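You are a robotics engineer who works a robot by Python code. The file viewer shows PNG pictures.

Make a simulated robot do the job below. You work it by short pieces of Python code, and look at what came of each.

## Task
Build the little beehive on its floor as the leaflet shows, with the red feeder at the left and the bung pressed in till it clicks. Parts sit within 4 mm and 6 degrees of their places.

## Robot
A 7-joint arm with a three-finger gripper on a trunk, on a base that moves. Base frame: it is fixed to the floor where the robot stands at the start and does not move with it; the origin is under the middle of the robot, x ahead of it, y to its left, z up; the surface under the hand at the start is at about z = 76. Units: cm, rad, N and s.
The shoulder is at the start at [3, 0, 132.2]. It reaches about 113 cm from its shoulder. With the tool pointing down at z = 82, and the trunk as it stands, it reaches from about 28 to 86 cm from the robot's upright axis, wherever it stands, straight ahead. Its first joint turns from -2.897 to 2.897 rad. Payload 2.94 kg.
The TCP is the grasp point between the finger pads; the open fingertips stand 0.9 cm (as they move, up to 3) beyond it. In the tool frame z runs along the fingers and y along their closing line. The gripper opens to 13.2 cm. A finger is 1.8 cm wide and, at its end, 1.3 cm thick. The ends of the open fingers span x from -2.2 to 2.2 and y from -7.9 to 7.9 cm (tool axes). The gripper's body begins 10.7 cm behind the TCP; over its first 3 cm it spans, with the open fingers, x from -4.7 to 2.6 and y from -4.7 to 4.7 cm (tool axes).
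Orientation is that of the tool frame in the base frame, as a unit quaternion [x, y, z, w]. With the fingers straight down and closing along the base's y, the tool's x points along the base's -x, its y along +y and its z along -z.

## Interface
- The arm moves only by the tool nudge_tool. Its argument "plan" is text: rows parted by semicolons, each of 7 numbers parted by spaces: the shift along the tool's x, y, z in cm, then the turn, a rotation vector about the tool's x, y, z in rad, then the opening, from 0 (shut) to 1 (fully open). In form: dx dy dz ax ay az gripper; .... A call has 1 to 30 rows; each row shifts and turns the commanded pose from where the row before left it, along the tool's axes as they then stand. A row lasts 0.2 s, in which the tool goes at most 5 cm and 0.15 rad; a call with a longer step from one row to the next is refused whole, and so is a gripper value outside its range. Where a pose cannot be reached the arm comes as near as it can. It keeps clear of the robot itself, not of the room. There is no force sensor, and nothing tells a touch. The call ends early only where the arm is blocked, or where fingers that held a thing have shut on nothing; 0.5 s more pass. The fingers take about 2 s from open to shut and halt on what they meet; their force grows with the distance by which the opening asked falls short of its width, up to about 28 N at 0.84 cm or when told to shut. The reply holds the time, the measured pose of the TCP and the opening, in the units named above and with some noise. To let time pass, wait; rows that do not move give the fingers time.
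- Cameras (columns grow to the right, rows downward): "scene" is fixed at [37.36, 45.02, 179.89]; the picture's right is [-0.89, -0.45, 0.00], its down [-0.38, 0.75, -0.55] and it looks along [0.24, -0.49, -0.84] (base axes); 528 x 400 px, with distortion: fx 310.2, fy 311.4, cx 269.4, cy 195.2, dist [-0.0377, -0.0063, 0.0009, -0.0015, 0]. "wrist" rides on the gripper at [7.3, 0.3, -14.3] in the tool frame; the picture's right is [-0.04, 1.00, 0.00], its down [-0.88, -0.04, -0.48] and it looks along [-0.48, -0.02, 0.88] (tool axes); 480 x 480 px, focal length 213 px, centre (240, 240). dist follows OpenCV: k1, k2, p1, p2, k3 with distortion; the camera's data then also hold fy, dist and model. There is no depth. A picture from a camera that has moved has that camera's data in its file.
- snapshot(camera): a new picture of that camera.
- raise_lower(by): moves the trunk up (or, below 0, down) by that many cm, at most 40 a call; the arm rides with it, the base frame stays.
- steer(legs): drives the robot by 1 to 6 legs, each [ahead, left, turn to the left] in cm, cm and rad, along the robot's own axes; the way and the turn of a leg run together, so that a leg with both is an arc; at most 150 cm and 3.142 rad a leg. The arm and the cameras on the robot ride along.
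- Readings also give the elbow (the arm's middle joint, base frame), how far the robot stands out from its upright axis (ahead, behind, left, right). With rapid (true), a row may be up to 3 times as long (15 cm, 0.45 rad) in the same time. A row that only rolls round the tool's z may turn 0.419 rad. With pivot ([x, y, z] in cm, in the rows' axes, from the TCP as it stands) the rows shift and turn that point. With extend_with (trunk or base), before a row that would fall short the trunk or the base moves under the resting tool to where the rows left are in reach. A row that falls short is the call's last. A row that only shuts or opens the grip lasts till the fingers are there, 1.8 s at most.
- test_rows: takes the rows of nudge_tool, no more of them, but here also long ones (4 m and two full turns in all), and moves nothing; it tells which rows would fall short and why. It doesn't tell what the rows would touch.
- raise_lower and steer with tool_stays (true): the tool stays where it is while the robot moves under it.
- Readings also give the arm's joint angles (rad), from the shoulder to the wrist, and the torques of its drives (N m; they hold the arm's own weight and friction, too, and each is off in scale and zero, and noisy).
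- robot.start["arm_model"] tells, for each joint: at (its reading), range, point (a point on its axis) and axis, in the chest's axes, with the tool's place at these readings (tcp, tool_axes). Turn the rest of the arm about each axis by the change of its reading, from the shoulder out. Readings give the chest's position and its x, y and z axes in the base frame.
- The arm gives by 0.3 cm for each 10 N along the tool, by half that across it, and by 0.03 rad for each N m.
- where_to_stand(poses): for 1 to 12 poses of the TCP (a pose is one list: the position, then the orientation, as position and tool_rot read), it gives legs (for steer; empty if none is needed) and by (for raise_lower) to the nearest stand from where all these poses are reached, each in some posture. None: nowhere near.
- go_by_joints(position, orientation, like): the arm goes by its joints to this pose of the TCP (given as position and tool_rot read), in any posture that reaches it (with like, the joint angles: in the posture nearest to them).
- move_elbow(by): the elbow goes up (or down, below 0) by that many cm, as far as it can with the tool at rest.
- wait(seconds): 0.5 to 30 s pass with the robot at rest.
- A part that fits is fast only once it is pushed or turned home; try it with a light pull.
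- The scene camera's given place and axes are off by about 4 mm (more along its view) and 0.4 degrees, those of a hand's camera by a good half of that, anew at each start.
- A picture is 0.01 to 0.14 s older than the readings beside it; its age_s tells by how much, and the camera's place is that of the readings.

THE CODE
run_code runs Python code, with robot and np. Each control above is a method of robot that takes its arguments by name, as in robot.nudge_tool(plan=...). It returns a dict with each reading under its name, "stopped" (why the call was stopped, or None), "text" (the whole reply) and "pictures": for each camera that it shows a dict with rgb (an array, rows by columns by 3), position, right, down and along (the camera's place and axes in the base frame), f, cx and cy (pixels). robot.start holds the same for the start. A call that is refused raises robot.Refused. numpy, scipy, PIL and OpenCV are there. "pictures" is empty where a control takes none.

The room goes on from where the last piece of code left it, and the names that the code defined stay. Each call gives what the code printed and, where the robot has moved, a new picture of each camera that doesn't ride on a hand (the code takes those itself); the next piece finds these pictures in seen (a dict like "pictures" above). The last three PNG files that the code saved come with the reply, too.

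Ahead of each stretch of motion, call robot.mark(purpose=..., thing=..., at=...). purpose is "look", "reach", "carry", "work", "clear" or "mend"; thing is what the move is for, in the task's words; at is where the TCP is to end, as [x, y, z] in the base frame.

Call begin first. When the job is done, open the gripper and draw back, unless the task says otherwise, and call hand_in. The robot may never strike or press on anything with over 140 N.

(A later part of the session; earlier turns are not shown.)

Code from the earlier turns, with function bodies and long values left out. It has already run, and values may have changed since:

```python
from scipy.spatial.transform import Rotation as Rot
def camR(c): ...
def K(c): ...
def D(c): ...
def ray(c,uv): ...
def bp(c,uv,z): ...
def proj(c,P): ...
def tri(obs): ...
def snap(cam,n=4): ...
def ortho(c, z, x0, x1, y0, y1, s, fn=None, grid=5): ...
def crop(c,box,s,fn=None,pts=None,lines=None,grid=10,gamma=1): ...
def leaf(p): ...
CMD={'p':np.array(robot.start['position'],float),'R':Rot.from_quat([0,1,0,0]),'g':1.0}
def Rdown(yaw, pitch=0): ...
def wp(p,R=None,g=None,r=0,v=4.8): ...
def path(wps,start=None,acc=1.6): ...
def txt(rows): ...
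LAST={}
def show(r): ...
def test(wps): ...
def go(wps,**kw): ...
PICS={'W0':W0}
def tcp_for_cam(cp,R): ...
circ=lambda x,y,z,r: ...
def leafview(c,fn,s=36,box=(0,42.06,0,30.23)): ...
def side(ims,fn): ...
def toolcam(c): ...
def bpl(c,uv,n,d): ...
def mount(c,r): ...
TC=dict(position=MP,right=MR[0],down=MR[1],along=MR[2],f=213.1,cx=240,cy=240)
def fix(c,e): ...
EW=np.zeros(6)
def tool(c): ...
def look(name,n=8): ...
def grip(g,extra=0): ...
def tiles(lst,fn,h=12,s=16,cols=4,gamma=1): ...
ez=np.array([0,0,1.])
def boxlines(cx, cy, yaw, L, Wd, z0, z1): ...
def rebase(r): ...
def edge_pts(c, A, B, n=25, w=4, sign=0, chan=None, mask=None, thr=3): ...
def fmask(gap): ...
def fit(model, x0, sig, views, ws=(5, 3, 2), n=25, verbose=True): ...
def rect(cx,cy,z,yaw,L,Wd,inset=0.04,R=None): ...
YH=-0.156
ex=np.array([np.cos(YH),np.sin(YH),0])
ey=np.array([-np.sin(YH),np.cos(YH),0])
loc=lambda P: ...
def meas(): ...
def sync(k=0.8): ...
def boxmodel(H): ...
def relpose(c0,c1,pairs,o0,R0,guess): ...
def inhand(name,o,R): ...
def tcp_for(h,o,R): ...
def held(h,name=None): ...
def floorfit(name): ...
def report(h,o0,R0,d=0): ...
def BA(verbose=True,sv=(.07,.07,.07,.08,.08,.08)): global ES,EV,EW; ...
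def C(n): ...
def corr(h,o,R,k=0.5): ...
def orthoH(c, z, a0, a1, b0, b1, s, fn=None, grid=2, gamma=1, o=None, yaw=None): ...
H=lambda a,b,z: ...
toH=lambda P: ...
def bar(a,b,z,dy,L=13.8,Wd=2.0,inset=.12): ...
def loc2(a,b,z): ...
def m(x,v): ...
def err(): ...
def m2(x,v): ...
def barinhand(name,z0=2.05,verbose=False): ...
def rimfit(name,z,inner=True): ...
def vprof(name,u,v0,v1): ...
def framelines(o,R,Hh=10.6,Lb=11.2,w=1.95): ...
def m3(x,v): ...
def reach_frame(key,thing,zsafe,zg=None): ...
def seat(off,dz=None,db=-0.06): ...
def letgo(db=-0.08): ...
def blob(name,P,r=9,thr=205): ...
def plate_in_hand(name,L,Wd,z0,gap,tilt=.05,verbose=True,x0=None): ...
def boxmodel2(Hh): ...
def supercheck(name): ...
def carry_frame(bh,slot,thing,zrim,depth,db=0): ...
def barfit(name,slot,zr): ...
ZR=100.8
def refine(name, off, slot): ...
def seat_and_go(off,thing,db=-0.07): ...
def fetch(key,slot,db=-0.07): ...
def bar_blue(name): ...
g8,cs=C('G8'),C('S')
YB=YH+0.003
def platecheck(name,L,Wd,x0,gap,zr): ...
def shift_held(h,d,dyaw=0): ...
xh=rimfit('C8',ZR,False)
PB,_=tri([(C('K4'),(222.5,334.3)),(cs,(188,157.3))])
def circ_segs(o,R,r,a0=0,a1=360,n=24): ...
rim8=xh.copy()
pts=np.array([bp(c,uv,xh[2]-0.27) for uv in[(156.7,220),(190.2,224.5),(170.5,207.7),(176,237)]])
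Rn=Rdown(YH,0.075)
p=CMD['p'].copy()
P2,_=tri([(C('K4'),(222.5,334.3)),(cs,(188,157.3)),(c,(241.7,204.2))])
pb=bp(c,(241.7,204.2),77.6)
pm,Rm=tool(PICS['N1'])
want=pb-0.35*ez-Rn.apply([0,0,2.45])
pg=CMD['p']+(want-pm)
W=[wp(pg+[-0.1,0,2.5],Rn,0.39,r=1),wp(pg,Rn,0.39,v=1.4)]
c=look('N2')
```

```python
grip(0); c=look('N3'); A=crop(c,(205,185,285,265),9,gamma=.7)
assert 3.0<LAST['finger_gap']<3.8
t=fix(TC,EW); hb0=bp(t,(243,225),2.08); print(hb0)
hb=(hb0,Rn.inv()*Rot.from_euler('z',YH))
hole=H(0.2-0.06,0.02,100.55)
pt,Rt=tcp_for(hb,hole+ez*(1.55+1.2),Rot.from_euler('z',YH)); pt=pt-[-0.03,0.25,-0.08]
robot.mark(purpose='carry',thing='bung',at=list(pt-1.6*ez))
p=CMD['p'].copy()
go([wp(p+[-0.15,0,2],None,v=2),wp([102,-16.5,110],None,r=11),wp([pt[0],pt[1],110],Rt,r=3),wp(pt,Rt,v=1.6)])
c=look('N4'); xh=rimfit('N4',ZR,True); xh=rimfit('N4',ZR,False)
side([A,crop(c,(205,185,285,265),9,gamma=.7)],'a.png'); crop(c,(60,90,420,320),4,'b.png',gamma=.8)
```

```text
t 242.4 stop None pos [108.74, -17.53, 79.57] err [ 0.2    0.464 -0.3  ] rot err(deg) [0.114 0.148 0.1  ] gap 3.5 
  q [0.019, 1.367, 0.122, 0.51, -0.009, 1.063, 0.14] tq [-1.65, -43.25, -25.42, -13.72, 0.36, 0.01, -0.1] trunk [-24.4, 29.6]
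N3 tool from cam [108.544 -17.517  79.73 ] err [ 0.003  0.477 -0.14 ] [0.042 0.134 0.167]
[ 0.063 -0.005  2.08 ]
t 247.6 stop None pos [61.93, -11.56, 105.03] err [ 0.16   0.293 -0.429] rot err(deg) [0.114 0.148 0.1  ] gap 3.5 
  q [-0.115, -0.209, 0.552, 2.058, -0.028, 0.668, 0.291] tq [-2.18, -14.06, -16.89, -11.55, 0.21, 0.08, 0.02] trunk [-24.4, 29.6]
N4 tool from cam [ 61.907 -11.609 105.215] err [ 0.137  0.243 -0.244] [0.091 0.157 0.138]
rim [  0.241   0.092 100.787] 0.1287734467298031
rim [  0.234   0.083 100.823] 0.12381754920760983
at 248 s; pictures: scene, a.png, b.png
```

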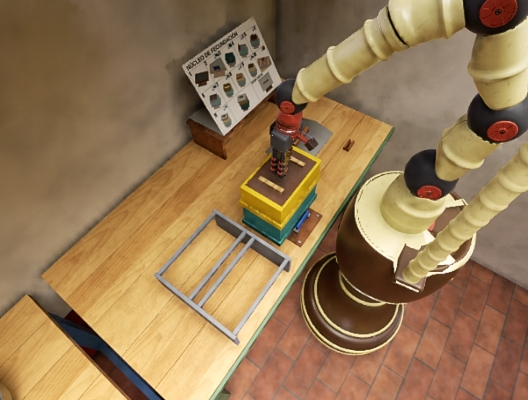

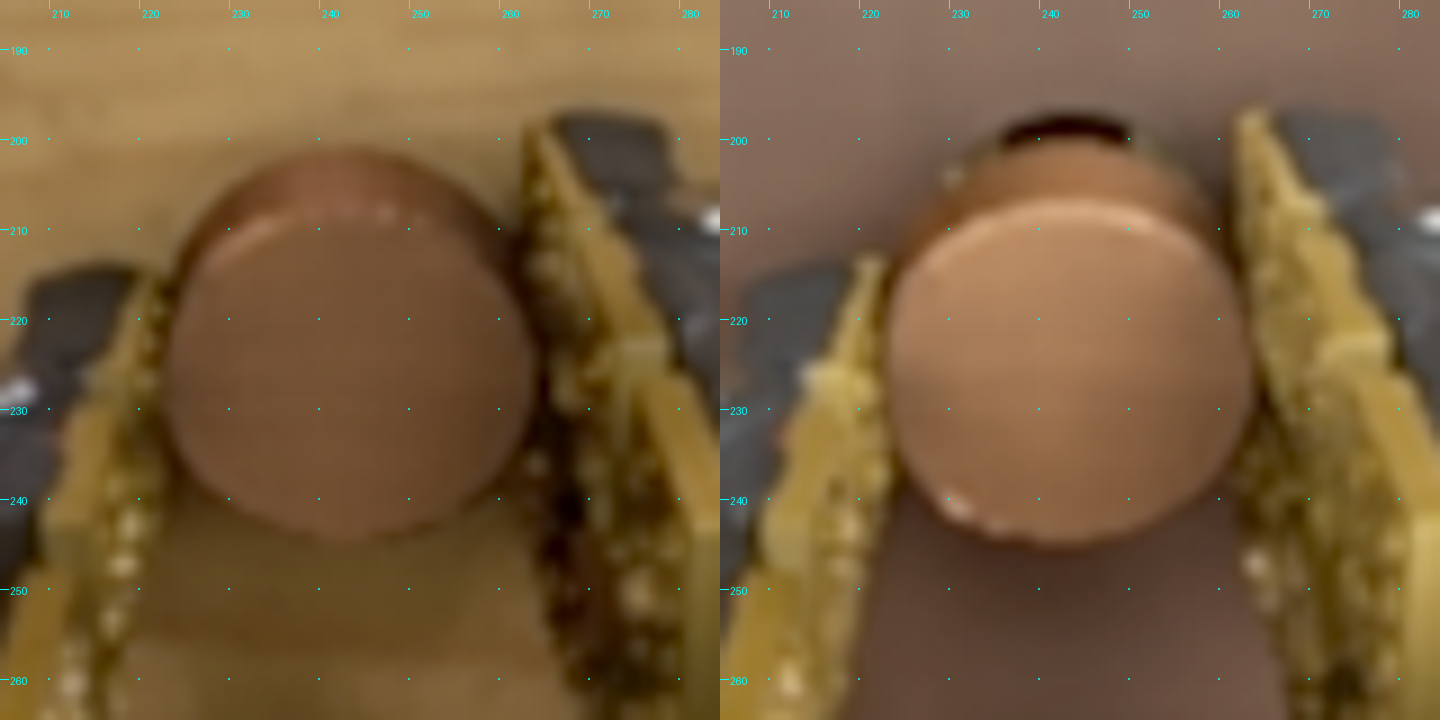

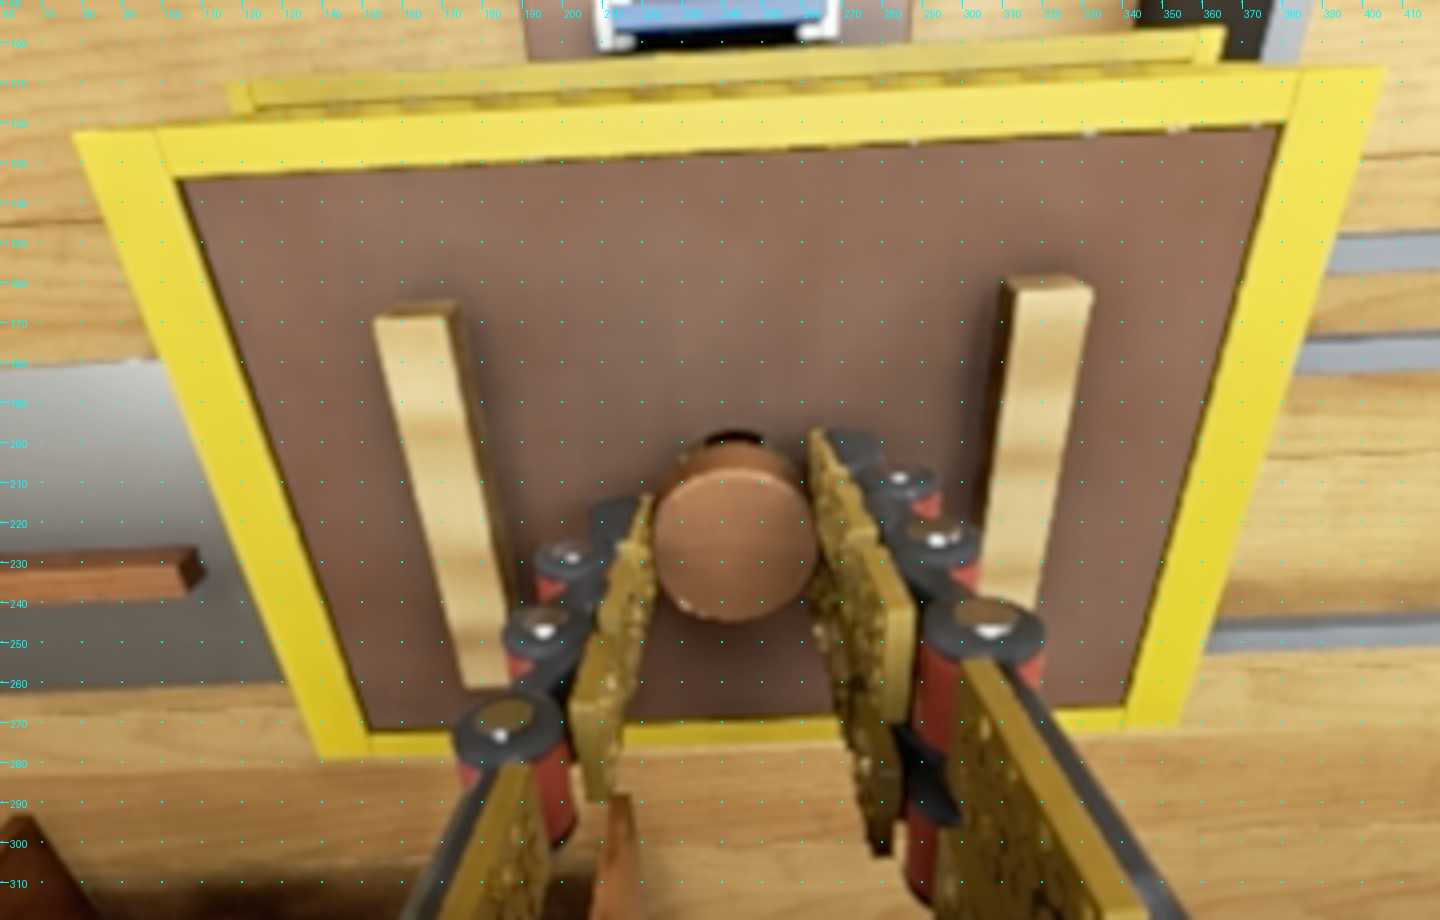

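```python
c=C('N4'); zb=xh[2]-0.27
cl=[bp(c,uv,zb+1.3) for uv in[(162,168.3),(323.3,161.8)]]; print('cleat ends',toH(cl),'-> centre',toH(np.mean(cl,0))+[4.52,0,0])
c8=C('C8'); cl8=[bp(c8,uv,rim8[2]-.27+1.3) for uv in[(74,177.8),(241.2,170.5)]]; print('C8 cleat->hole',toH(bp(c8,(173.5,222.4),rim8[2]-.27))-toH(np.mean(cl8,0)))
print('hole near edge',toH(bp(c,(243,197.2),zb)))
for z in(102.8,103,103.2,103.4):
    q=np.array([bp(c,uv,z) for uv in[(242.8,206.5),(243.8,245),(222.8,226.5),(263.8,225)]]); print(z,toH((q[0]+q[1])/2),np.linalg.norm(q[0]-q[1]),np.linalg.norm(q[2]-q[3]))
print(toH(held(hb,'N4')[0]))
print(tri([(C('N1'),(241.7,204.2)),(C('N2'),(243,225.6)),(C('K4'),(222.5,334.3))]), bp(C('C1'),(8.5,208),77.6),bp(C('N2'),(242.5,206.3),77.6))
```

```text
cleat ends [[ -4.262  -6.077 101.853]
 [ -4.23    6.364 101.853]] -> centre [  0.274   0.144 101.853]
C8 cleat->hole [ 4.426  0.025 -1.3  ]
hole near edge [ -1.14    0.129 100.553]
102.8 [  0.658   0.063 102.8  ] 3.7516489564089 3.504266653532371
103 [  0.548   0.064 103.   ] 3.704798696322701 3.4605056817471738
103.2 [  0.437   0.064 103.2  ] 3.6579484362365022 3.4167447099619754
103.4 [  0.327   0.065 103.4  ] 3.6110981761502967 3.3729837381767735
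[  0.3     0.042 103.136]
(array([108.774, -17.587,  77.441]), [array([-1.4,  0.1]), array([ 0.1, -0.4]), array([0.5, 0.1])]) [107.035 -16.588  77.6  ] [107.005 -17.302  77.6  ]
at 248 s; pictures: none, as the robot has not moved
```

```python
tq0=np.array(LAST['joint torques'])
p=CMD['p']-0.16*ex+0.08*ey
go([wp(p-0.5*ez,None,v=.4,r=.1),wp(p-1.42*ez,None,v=.35)])
def bungcheck(name):
    c=look(name); x=rimfit(name,ZR,False); o=held(hb,name)[0]
    print('bung top rel rim',toH(o)-toH(x[:3]),'dtq',np.array(LAST['joint torques'])-tq0)
    side([crop(c,(205,185,285,265),9,gamma=.7),crop(c,(60,90,420,300),2.6,gamma=.8,grid=20)],'a.png'); return c
c=bungcheck('N5')
```

```text
t 248.7 stop None pos [61.74, -11.56, 103.96] err [ 0.115  0.189 -0.079] rot err(deg) [-0.005  0.158  0.21 ] gap 3.5 
  q [-0.119, -0.199, 0.571, 2.063, -0.03, 0.637, 0.295] tq [-1.62, -13.02, -16.67, -11.75, 0.44, -0.08, -0.02] trunk [-24.4, 29.6]
N5 tool from cam [ 61.685 -11.624 103.939] err [ 0.06   0.124 -0.099] [0.085 0.339 0.184]
rim [  0.227  -0.057 100.82 ] 0.14996942271811153
bung top rel rim [-0.151  0.049  1.04 ] dtq [ 0.56  1.04  0.22 -0.2   0.23 -0.16 -0.04]
at 249 s; pictures: scene, a.png
```

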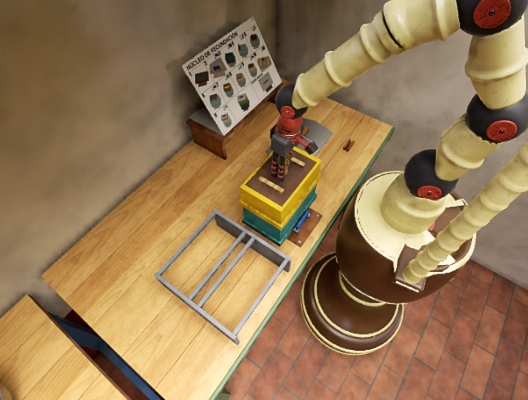

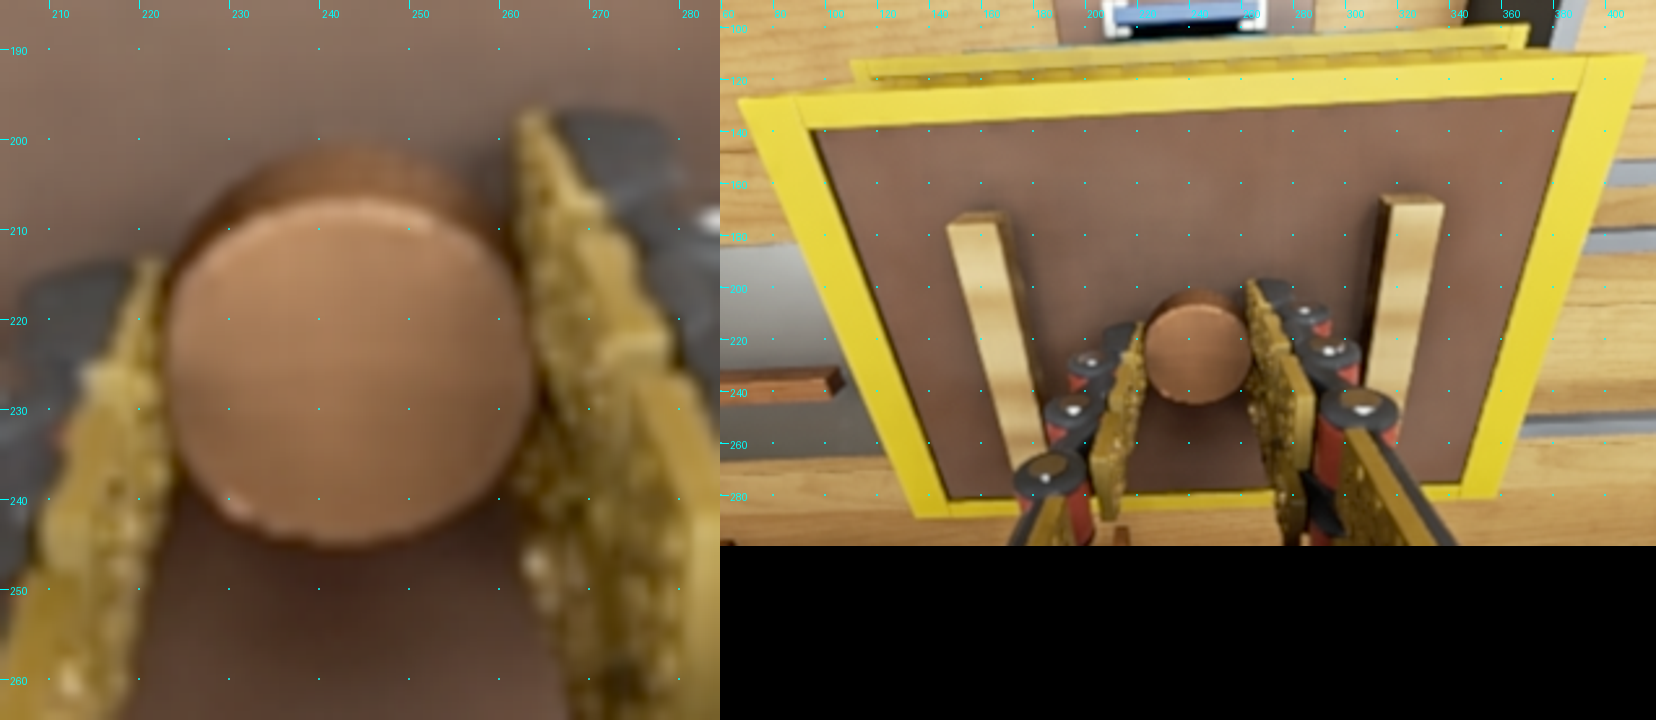

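```python
robot.mark(purpose='work',thing='bung',at=list(CMD['p']-0.3*ez))
PZ=CMD['p'].copy()
go([wp(PZ-0.9*ez,None,v=.25)]); c=bungcheck('N6')
```

```text
t 249.7 stop None pos [61.66, -11.52, 103.83] err [0.035 0.229 0.691] rot err(deg) [0.712 0.565 0.357] gap 3.5 
  q [-0.113, -0.187, 0.571, 2.053, -0.012, 0.642, 0.276] tq [-2.12, -7.0, -9.04, -6.53, 0.55, -0.78, -0.04] trunk [-24.4, 29.6]
N6 tool from cam [ 61.825 -11.473 103.823] err [0.201 0.276 0.684] [0.655 0.636 0.284]
rim [  0.314   0.121 100.766] 0.14004009261241054
bung top rel rim [-0.137  0.061  0.977] dtq [ 0.06  7.06  7.85  5.02  0.34 -0.86 -0.06]
at 250 s; pictures: scene, a.png
```

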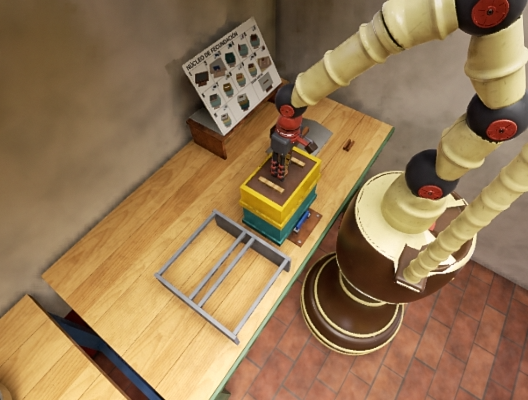

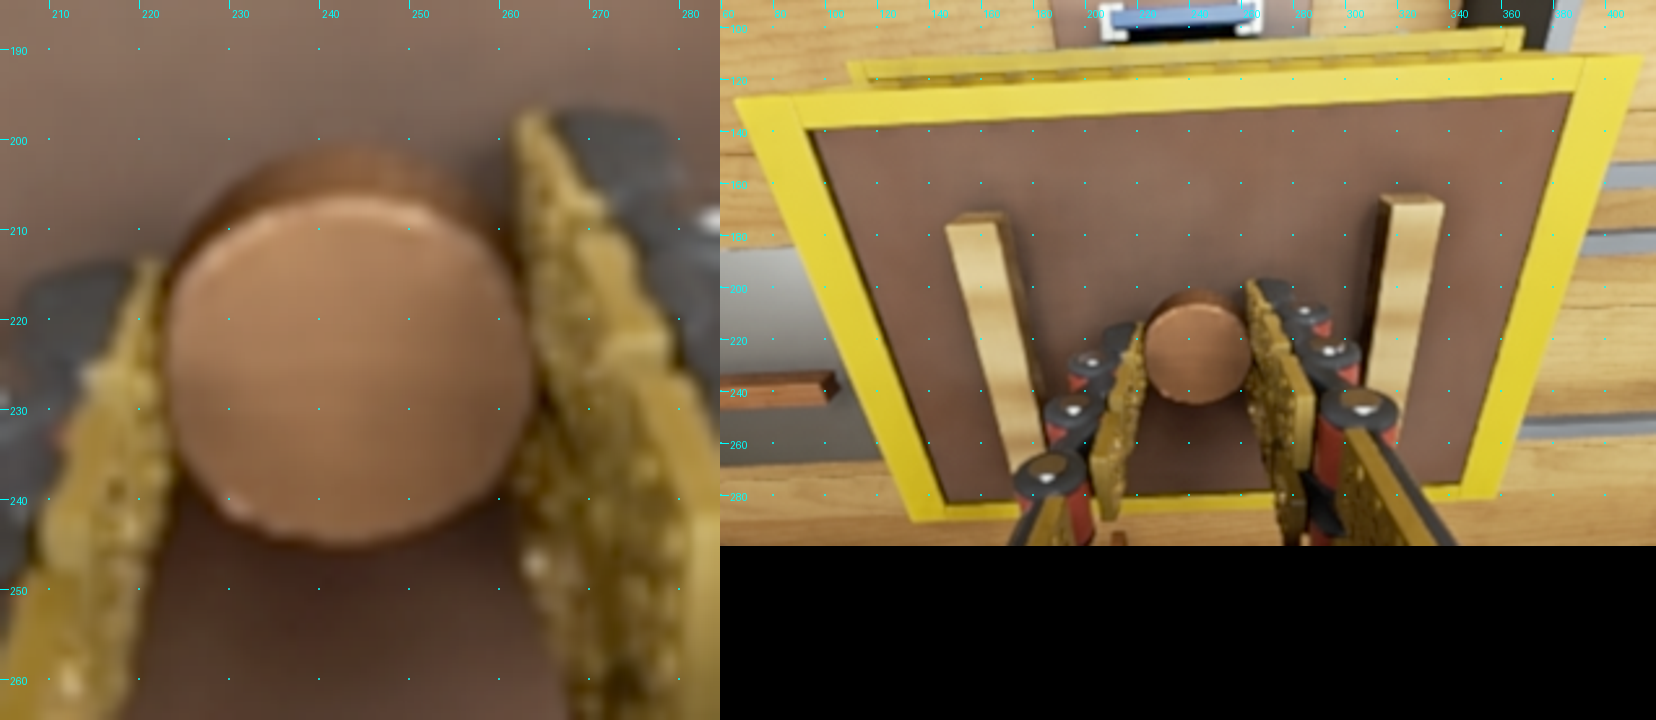

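```python
piv=CMD['p']+CMD['R'].apply([0,0,2.4]); R0=Rdown(YH,0.0)
go([wp(piv-R0.apply([0,0,2.4])-0.3*ez,R0,v=.6)]); c=bungcheck('N7')
```

```text
t 251.2 stop None pos [61.85, -11.55, 103.75] err [0.048 0.227 0.904] rot err(deg) [-0.018 -0.229  0.334] gap 3.5 
  q [-0.108, -0.141, 0.559, 2.011, -0.002, 0.71, 0.262] tq [-2.5, -5.92, -7.87, -6.36, 0.8, -0.94, -0.07] trunk [-24.4, 29.6]
N7 tool from cam [ 61.89  -11.45  103.756] err [0.088 0.327 0.911] [ 0.032 -0.136  0.233]
rim [  0.207   0.12  100.77 ] 0.045303682405333945
bung top rel rim [-0.094  0.076  0.906] dtq [-0.32  8.14  9.02  5.19  0.59 -1.02 -0.09]
at 251 s; pictures: scene, a.png
```

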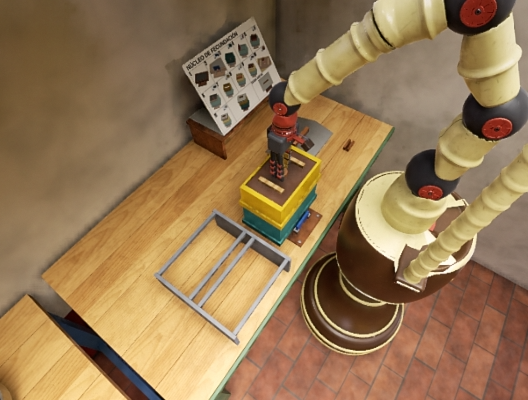

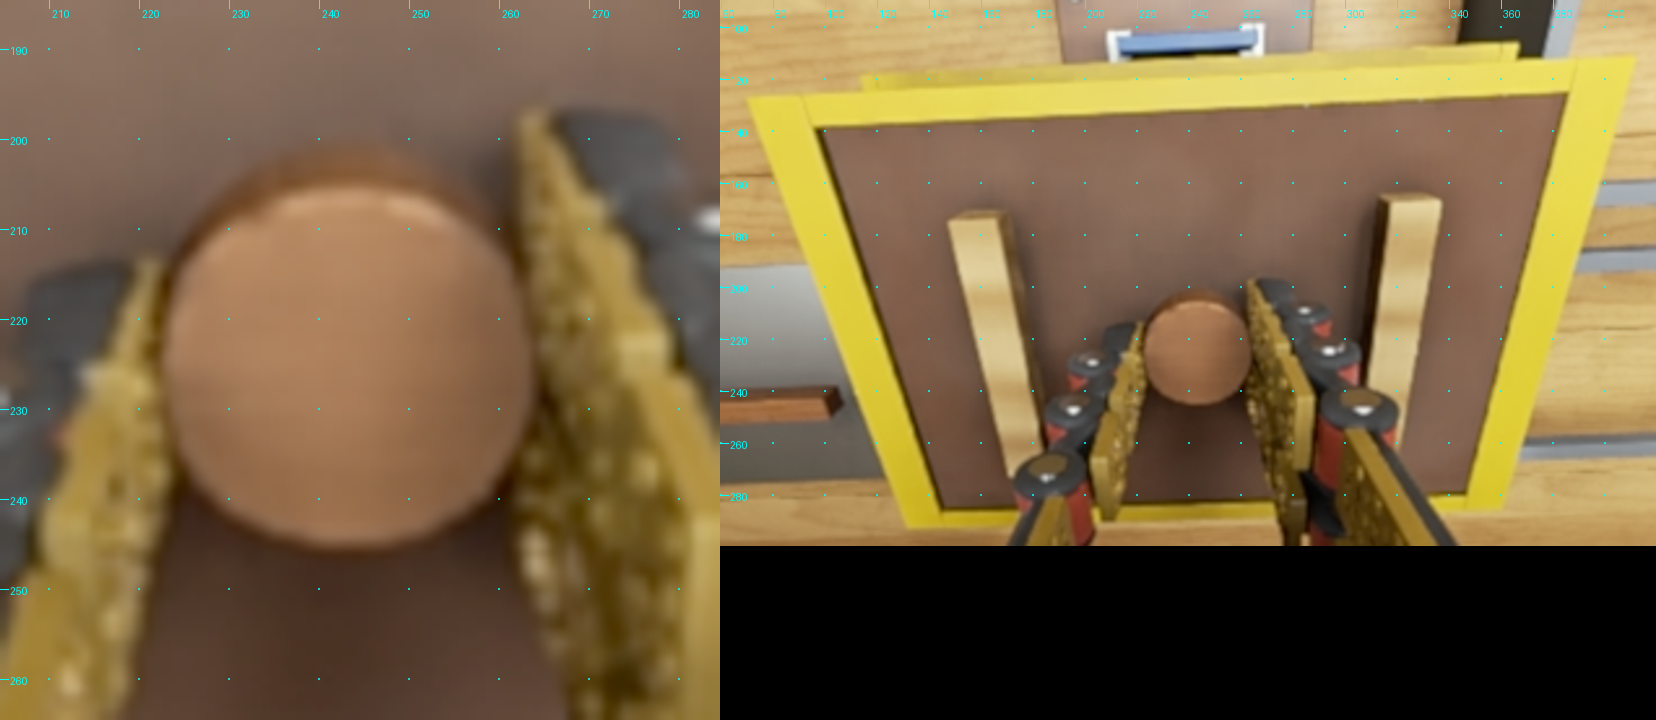

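```python
P7=CMD['p'].copy()
go([wp(P7-0.55*ez,None,v=.3)]); c=bungcheck('N8')
go([wp([P7[0],P7[1],104.3],None,v=.5)]); c=bungcheck('N9')
side([crop(C('N8'),(90,105,270,300),4.4,gamma=.8),crop(C('N9'),(90,105,270,300),4.4,gamma=.8)],'b.png')
```

```text
t 251.8 stop None pos [61.85, -11.55, 103.74] err [0.048 0.227 1.444] rot err(deg) [-0.009 -0.114  0.334] gap 3.5 
  q [-0.106, -0.136, 0.559, 2.007, 0.0, 0.71, 0.258] tq [-2.92, -0.62, -3.24, -3.84, 0.71, -2.07, 0.01] trunk [-24.4, 29.6]
N8 tool from cam [ 61.894 -11.451 103.747] err [0.091 0.325 1.452] [ 0.061 -0.069  0.243]
rim [  0.207   0.116 100.77 ] 0.05328287807931517
bung top rel rim [-0.093  0.079  0.897] dtq [-0.74 13.44 13.65  7.71  0.5  -2.15 -0.01]
t 253.3 stop None pos [61.83, -11.48, 104.15] err [ 0.028  0.297 -0.15 ] rot err(deg) [-0.132 -0.22   0.334] gap 3.5 
  q [-0.108, -0.155, 0.553, 2.021, -0.002, 0.717, 0.262] tq [-1.33, -14.04, -16.59, -11.6, 0.43, 0.23, -0.07] trunk [-24.4, 29.6]
N9 tool from cam [ 61.778 -11.361 104.207] err [-0.024  0.416 -0.093] [-0.113 -0.188  0.434]
rim [  0.176   0.131 100.823] 0.20634847412885113
bung top rel rim [-0.184  0.13   1.303] dtq [ 0.85  0.02  0.3  -0.05  0.22  0.15 -0.09]
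at 253 s; pictures: scene, a.png, b.png
```

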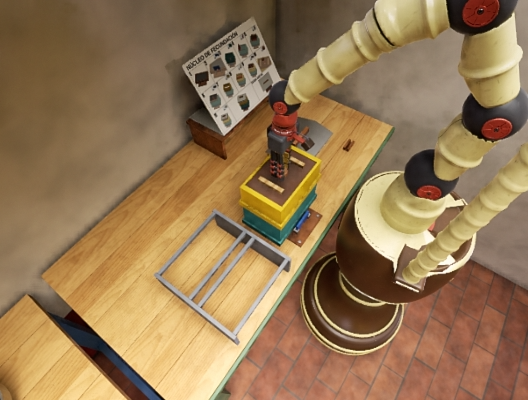

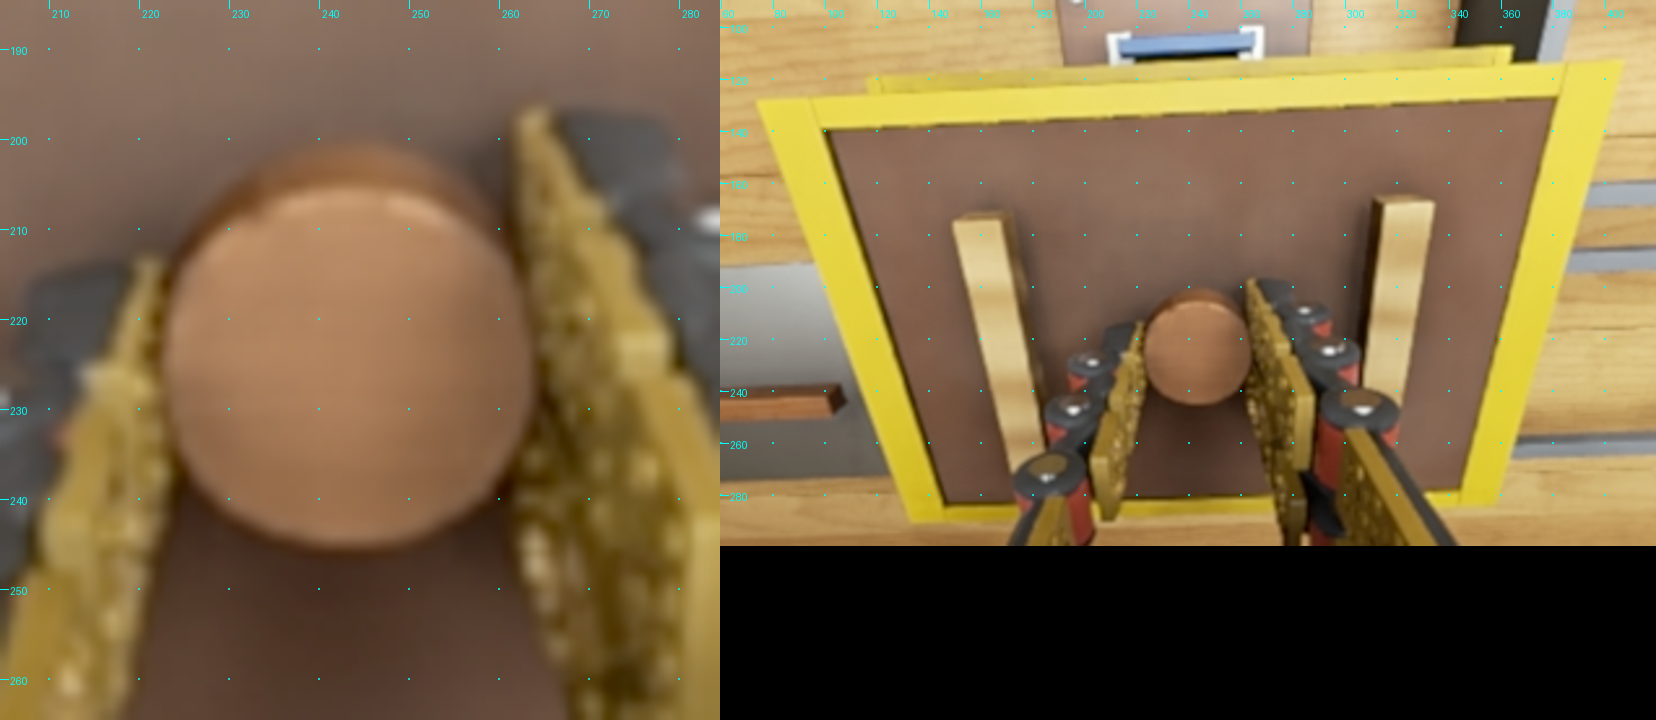

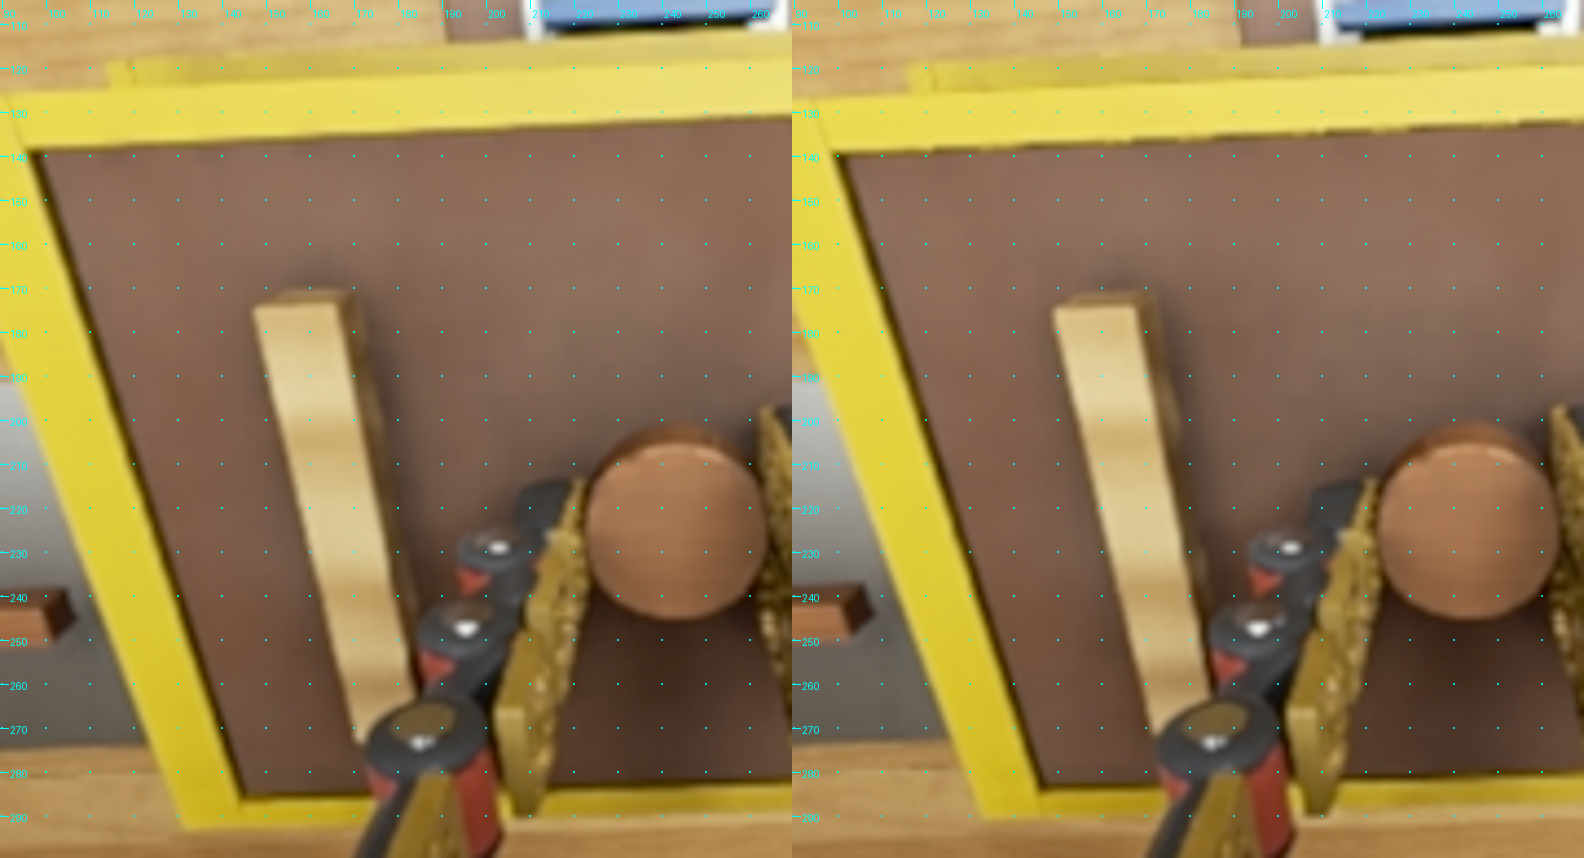

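```python
def bungfit(name,D=3.6):
    t=fix(TC,EW); t['rgb']=PICS[name]['rgb']; a=t['rgb'].astype(float)
    def e(v0,v1,sg):
        g=sg*np.diff(a[v0:v1,240:247,0].mean(1)); i=np.argmax(g[1:-1])+1; w=np.clip(g[i-1:i+2],0,None); return v0+i+.5+(w[2]-w[0])/w.sum()
    return e
for n in('N7','N8','N9'):
    e=bungfit(n); v0,v1,v2=e(197,203,1),e(202,209,1),e(241,250,-1); print(n,v0,v1,v2)
for z in(1.5,1.8,2.1):
    a,b=bp(t,(243,v1),z),bp(t,(243.5,v2),z); print(z,(a+b)/2,a[0]-b[0],'underside z',bpl(t,(243,v0),[1,0,0],a[0])[2])
def cleatspan(name):
    a=PICS[name]['rgb'].astype(float)[...,1]
    def e(v,u0,u1,sg):
        g=sg*np.diff(a[v-3:v+4,u0:u1].mean(0)); i=np.argmax(g[1:-1])+1; w=np.clip(g[i-1:i+2],0,None); return u0+i+.5+(w[2]-w[0])/w.sum()
    return e(182,140,162,1),e(182,325,348,-1)
for n in('N7','N8','N9'):
    u0,u1=cleatspan(n); print(n,u0,u1,u1-u0,[np.r_[z,bp(t,(u1,182),z)[1]-bp(t,(u0,182),z)[1],(bp(t,(u1,182),z)[1]+bp(t,(u0,182),z)[1])/2] for z in(1.7,1.9)])
print('C4 span',bp(t,(251,182),1.8)[1]-bp(t,(64.7,182),1.8)[1])
```

```text
N7 201.05555555555557 205.44827586206895 244.80795847750866
N8 201.03191489361703 205.4412915851272 244.81028667790895
N9 200.64367816091954 205.4694835680751 244.80236486486487
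1.5 [0.229 0.016 1.5  ] 3.474172818264634 underside z 2.6870471399219085
1.8 [0.091 0.014 1.8  ] 3.5406868291057014 underside z 3.009773489606797
2.1 [-0.046  0.013  2.1  ] 3.607200839946768 underside z 3.3324998392916925
N7 148.70314735336194 334.65798045602605 185.9548331026641 [array([ 1.7  , 13.706,  0.023]), array([ 1.9  , 13.879,  0.023])]
N8 148.65782122905028 334.64927768860355 185.99145645955326 [array([ 1.7  , 13.709,  0.021]), array([ 1.9  , 13.881,  0.021])]
N9 150.45374149659864 332.25 181.79625850340136 [array([ 1.7  , 13.399, -0.001]), array([ 1.9  , 13.568, -0.002])]
C4 span 13.831650480263788
at 253 s; pictures: none, as the robot has not moved
```

```python
for n,zr,g in(('K5',91.8,2),('K6',91.8,2),('K7',91.8,2.4),('R5',91.8,2),('U5',91.8,2.5),('R6',ZR,2),('U6',ZR,2.5),('R11',ZR,2),('U11',ZR,2.5),('C7',ZR,1.4),('C8',ZR,3.1),('N5',ZR,3.5),('N6',ZR,3.5),('N7',ZR,3.5),('N8',ZR,3.5),('N9',ZR,3.5)):
    x=fit(lambda x,v:rect(*x[:4],24.0,15.62),[*H(.2,.1,0)[:2],zr,YB],[1,1,1,.1],[(C(n),fmask(g))],ws=(3,1.5),verbose=False)
    print(n,round(tool(PICS[n])[0][2]-x[2],3))
side([crop(C('N8'),(200,185,290,255),9,gamma=.6),crop(C('N9'),(200,185,290,255),9,gamma=.6)],'a.png')
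```

```text
K5 3.753
K6 3.032
K7 3.047
R5 2.876
U5 2.881
R6 3.024
U6 3.067
R11 3.127
U11 3.166
C7 2.92
C8 2.92
N5 3.119
N6 3.056
N7 2.986
N8 2.977
N9 3.384
at 253 s; pictures: a.png
```

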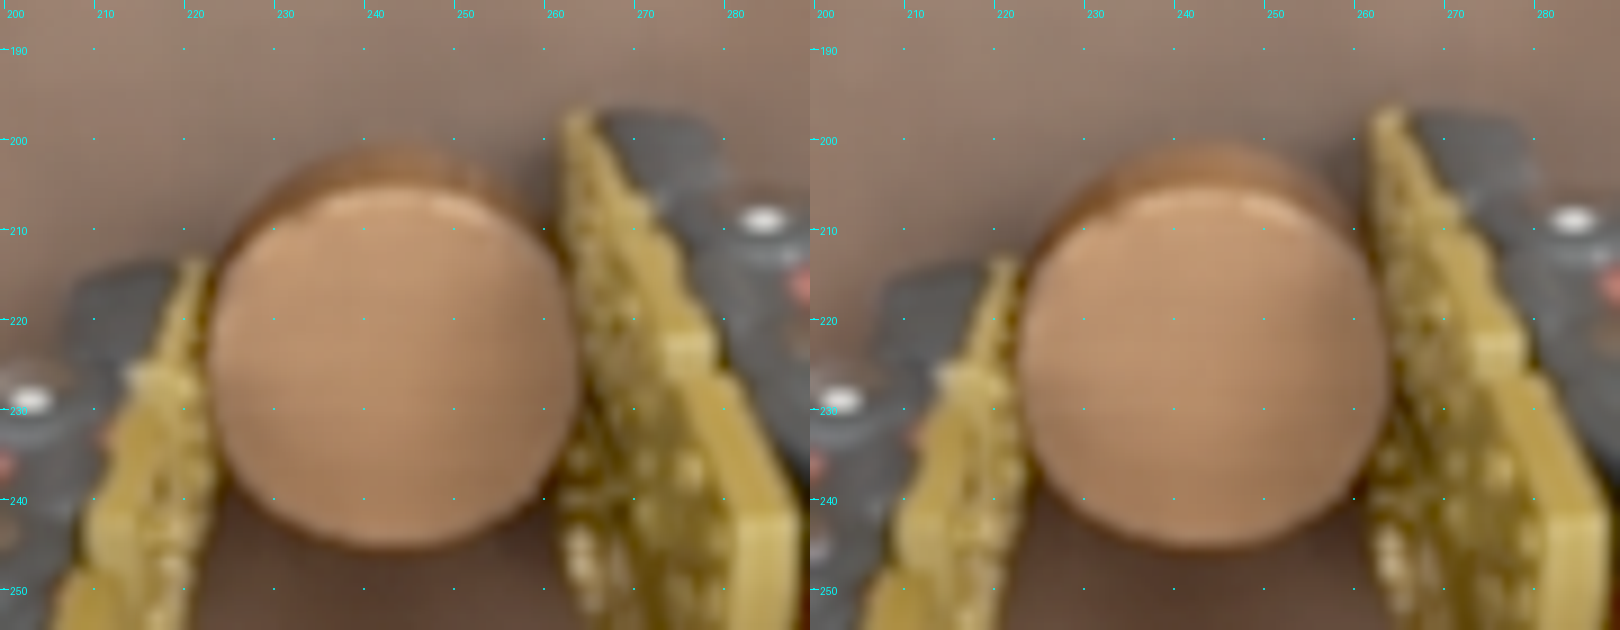

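```python
robot.mark(purpose='mend',thing='bung',at=[P7[0],P7[1],104.15])
go([wp([P7[0],P7[1],103.88],None,v=.4)])
grip(0.31); c=look('N10'); A=crop(c,(200,185,290,255),8,gamma=.6)
go([wp([P7[0],P7[1],104.3],None,v=.4)])
grip(0); c=bungcheck('N11'); side([A,crop(c,(200,185,290,255),8,gamma=.6)],'b.png')
for n in('N10','N11'):
    e=bungfit(n); print(n,e(195,202,1),e(201,209,1),e(238,250,-1),cleatspan(n))
```

```text
t 254.0 stop None pos [61.87, -11.48, 103.88] err [0.068 0.297 0.   ] rot err(deg) [-0.027 -0.343  0.334] gap 3.5 
  q [-0.11, -0.152, 0.557, 2.021, -0.002, 0.709, 0.262] tq [-2.54, -14.27, -15.77, -10.11, 0.75, 0.62, -0.04] trunk [-24.4, 29.6]
t 254.7 stop None pos [61.76, -11.58, 103.72] err [-0.042  0.197 -0.16 ] rot err(deg) [-0.123 -0.105  0.334] gap 4.04 
  q [-0.11, -0.15, 0.557, 2.019, -0.002, 0.71, 0.262] tq [-2.44, -14.33, -16.71, -11.4, 0.4, 0.2, -0.01] trunk [-24.4, 29.6]
N10 tool from cam [ 61.878 -11.398 103.91 ] err [0.075 0.379 0.03 ] [-0.046 -0.15   0.402]
t 255.5 stop None pos [61.74, -11.46, 104.2] err [-0.062  0.317 -0.1  ] rot err(deg) [-0.123 -0.105  0.334] gap 4.04 
  q [-0.11, -0.154, 0.553, 2.019, -0.002, 0.719, 0.264] tq [-2.28, -15.36, -17.07, -11.28, 0.26, 0.28, 0.04] trunk [-24.4, 29.6]
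t 256.7 stop None pos [61.73, -11.49, 104.23] err [-0.072  0.287 -0.07 ] rot err(deg) [-0.237 -0.096  0.334] gap 3.48 
  q [-0.112, -0.154, 0.552, 2.018, -0.005, 0.721, 0.267] tq [-2.33, -14.64, -16.95, -11.45, 0.56, 0.16, -0.01] trunk [-24.4, 29.6]
N11 tool from cam [ 61.89  -11.45  104.247] err [ 0.088  0.326 -0.053] [-0.236 -0.011  0.285]
rim [  0.251   0.081 100.862] 0.07364085615563143
bung top rel rim [-0.141  0.104  1.306] dtq [-0.15 -0.58 -0.06  0.1   0.35  0.08 -0.03]
code101:5: RuntimeWarning: invalid value encountered in scalar divide
  g=sg*np.diff(a[v0:v1,240:247,0].mean(1)); i=np.argmax(g[1:-1])+1; w=np.clip(g[i-1:i+2],0,None); return v0+i+.5+(w[2]-w[0])/w.sum()
N10 nan 205.7063227953411 245.23615635179152 (np.float64(147.62845303867402), np.float64(333.481679389313))
N11 198.14285714285714 204.05841924398626 242.8240223463687 (np.float64(151.19724770642202), np.float64(332.46590909090907))
at 257 s; pictures: scene, a.png, b.png
```

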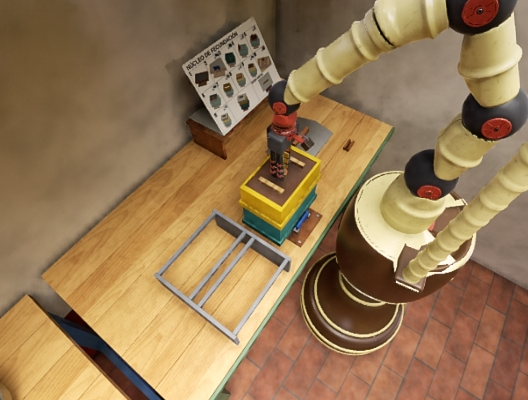

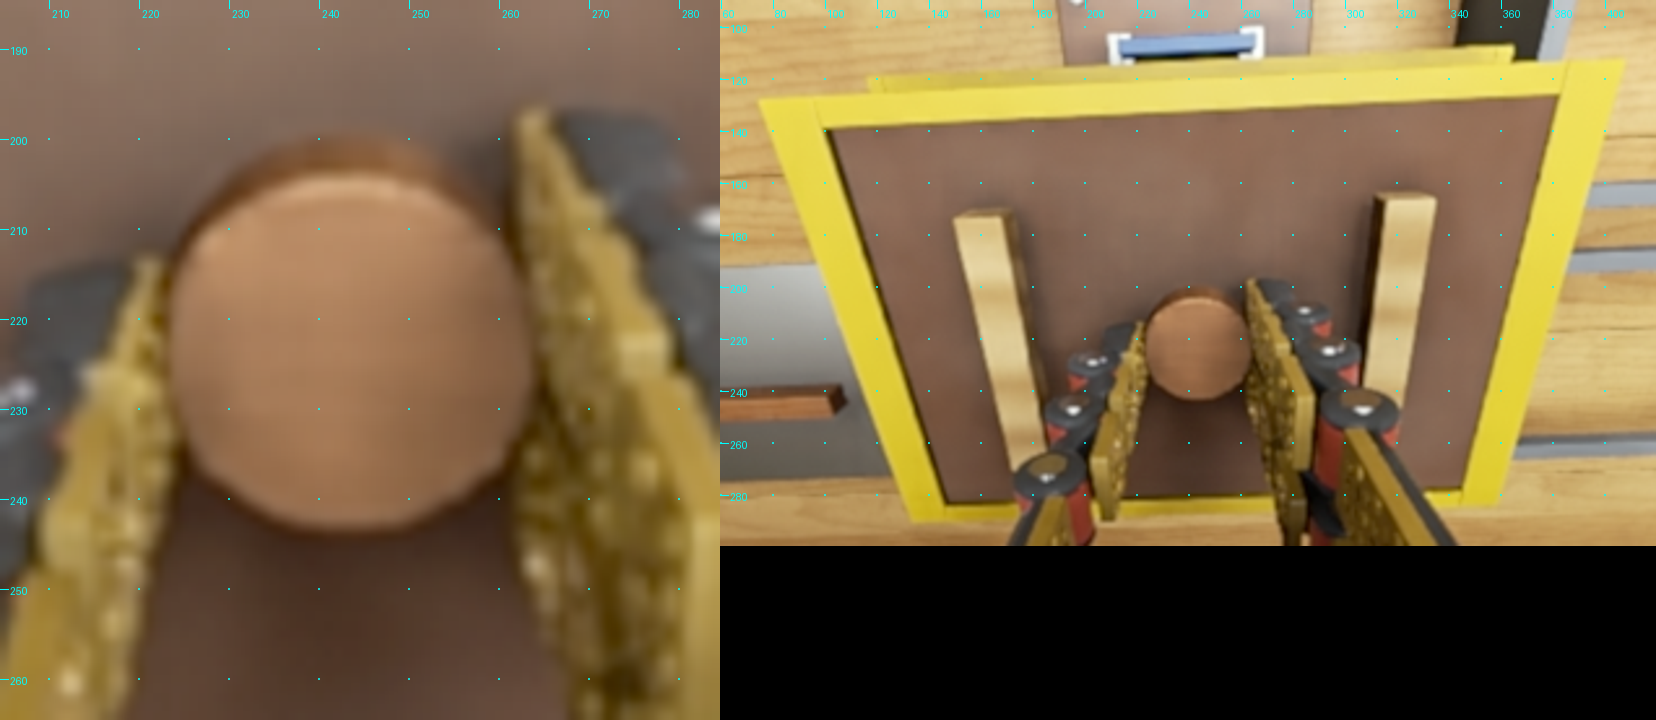

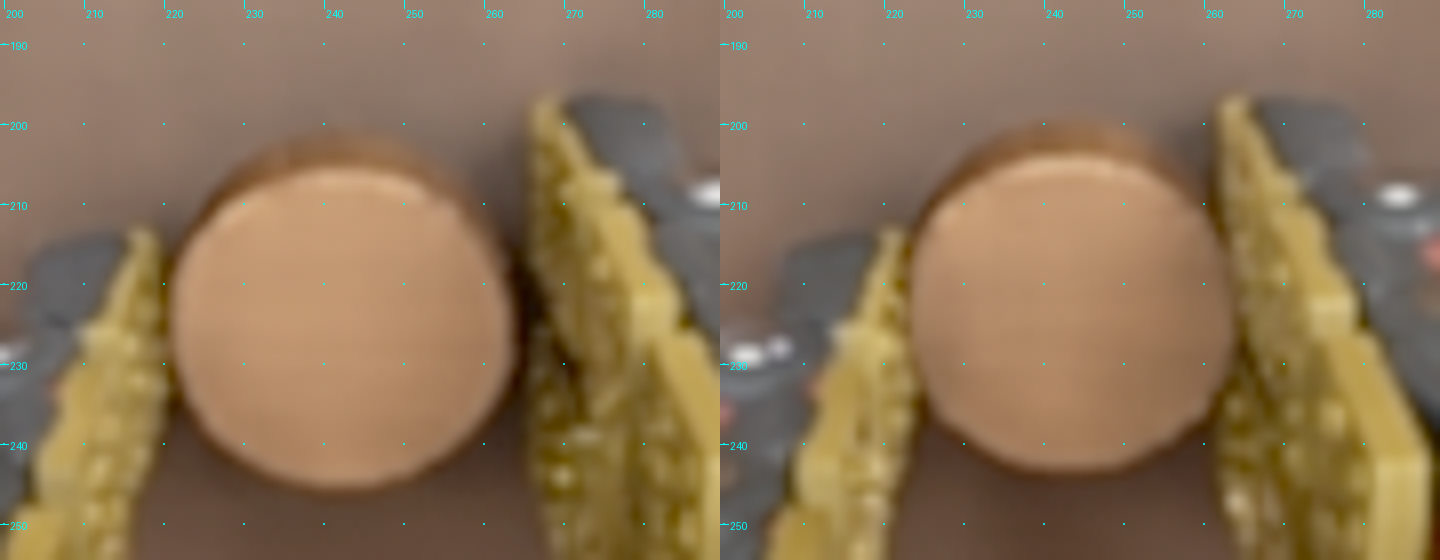

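```python
def bstate(n):
    e=bungfit(n); u0,u1=cleatspan(n); print(n,'edges',round(e(201,209,1),2),round(e(238,250,-1),2),'span',round(u1-u0,2),'mid',round((u0+u1)/2,2))
P8=np.array([P7[0],P7[1],0])-0.03*ey
go([wp(P8+105.2*ez,None,v=.6)]); c=look('N12'); bstate('N12')
robot.mark(purpose='work',thing='bung',at=list(P8+104.1*ez))
go([wp(P8+104.5*ez,None,v=.5),wp(P8+103.0*ez,None,v=.3)]); c=bungcheck('N13'); bstate('N13')
```

```text
t 257.6 stop None pos [61.89, -11.51, 104.91] err [ 0.092  0.296 -0.29 ] rot err(deg) [-0.123 -0.105  0.334] gap 3.48 
  q [-0.108, -0.162, 0.541, 2.018, -0.003, 0.742, 0.264] tq [-1.97, -14.78, -18.02, -12.31, 0.25, 0.32, 0.0] trunk [-24.4, 29.6]
N12 tool from cam [ 62.001 -11.516 105.13 ] err [ 0.203  0.291 -0.07 ] [-0.176 -0.047  0.361]
N12 edges 204.06 242.83 span 181.65 mid 241.65
t 259.5 stop None pos [61.99, -11.44, 103.92] err [0.192 0.366 0.92 ] rot err(deg) [-0.237 -0.096  0.448] gap 3.48 
  q [-0.112, -0.14, 0.557, 2.009, -0.005, 0.716, 0.264] tq [-2.06, -6.07, -8.3, -7.26, 0.57, -1.41, 0.03] trunk [-24.4, 29.6]
N13 tool from cam [ 61.959 -11.409 104.019] err [0.161 0.397 1.019] [-0.203  0.046  0.388]
rim [  0.262   0.146 100.88 ] 0.07553812923502312
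bung top rel rim [-0.093  0.091  1.059] dtq [ 0.12  7.99  8.59  4.29  0.36 -1.49  0.01]
N13 edges 204.8 243.82 span 184.05 mid 241.72
at 260 s; pictures: scene, a.png
```

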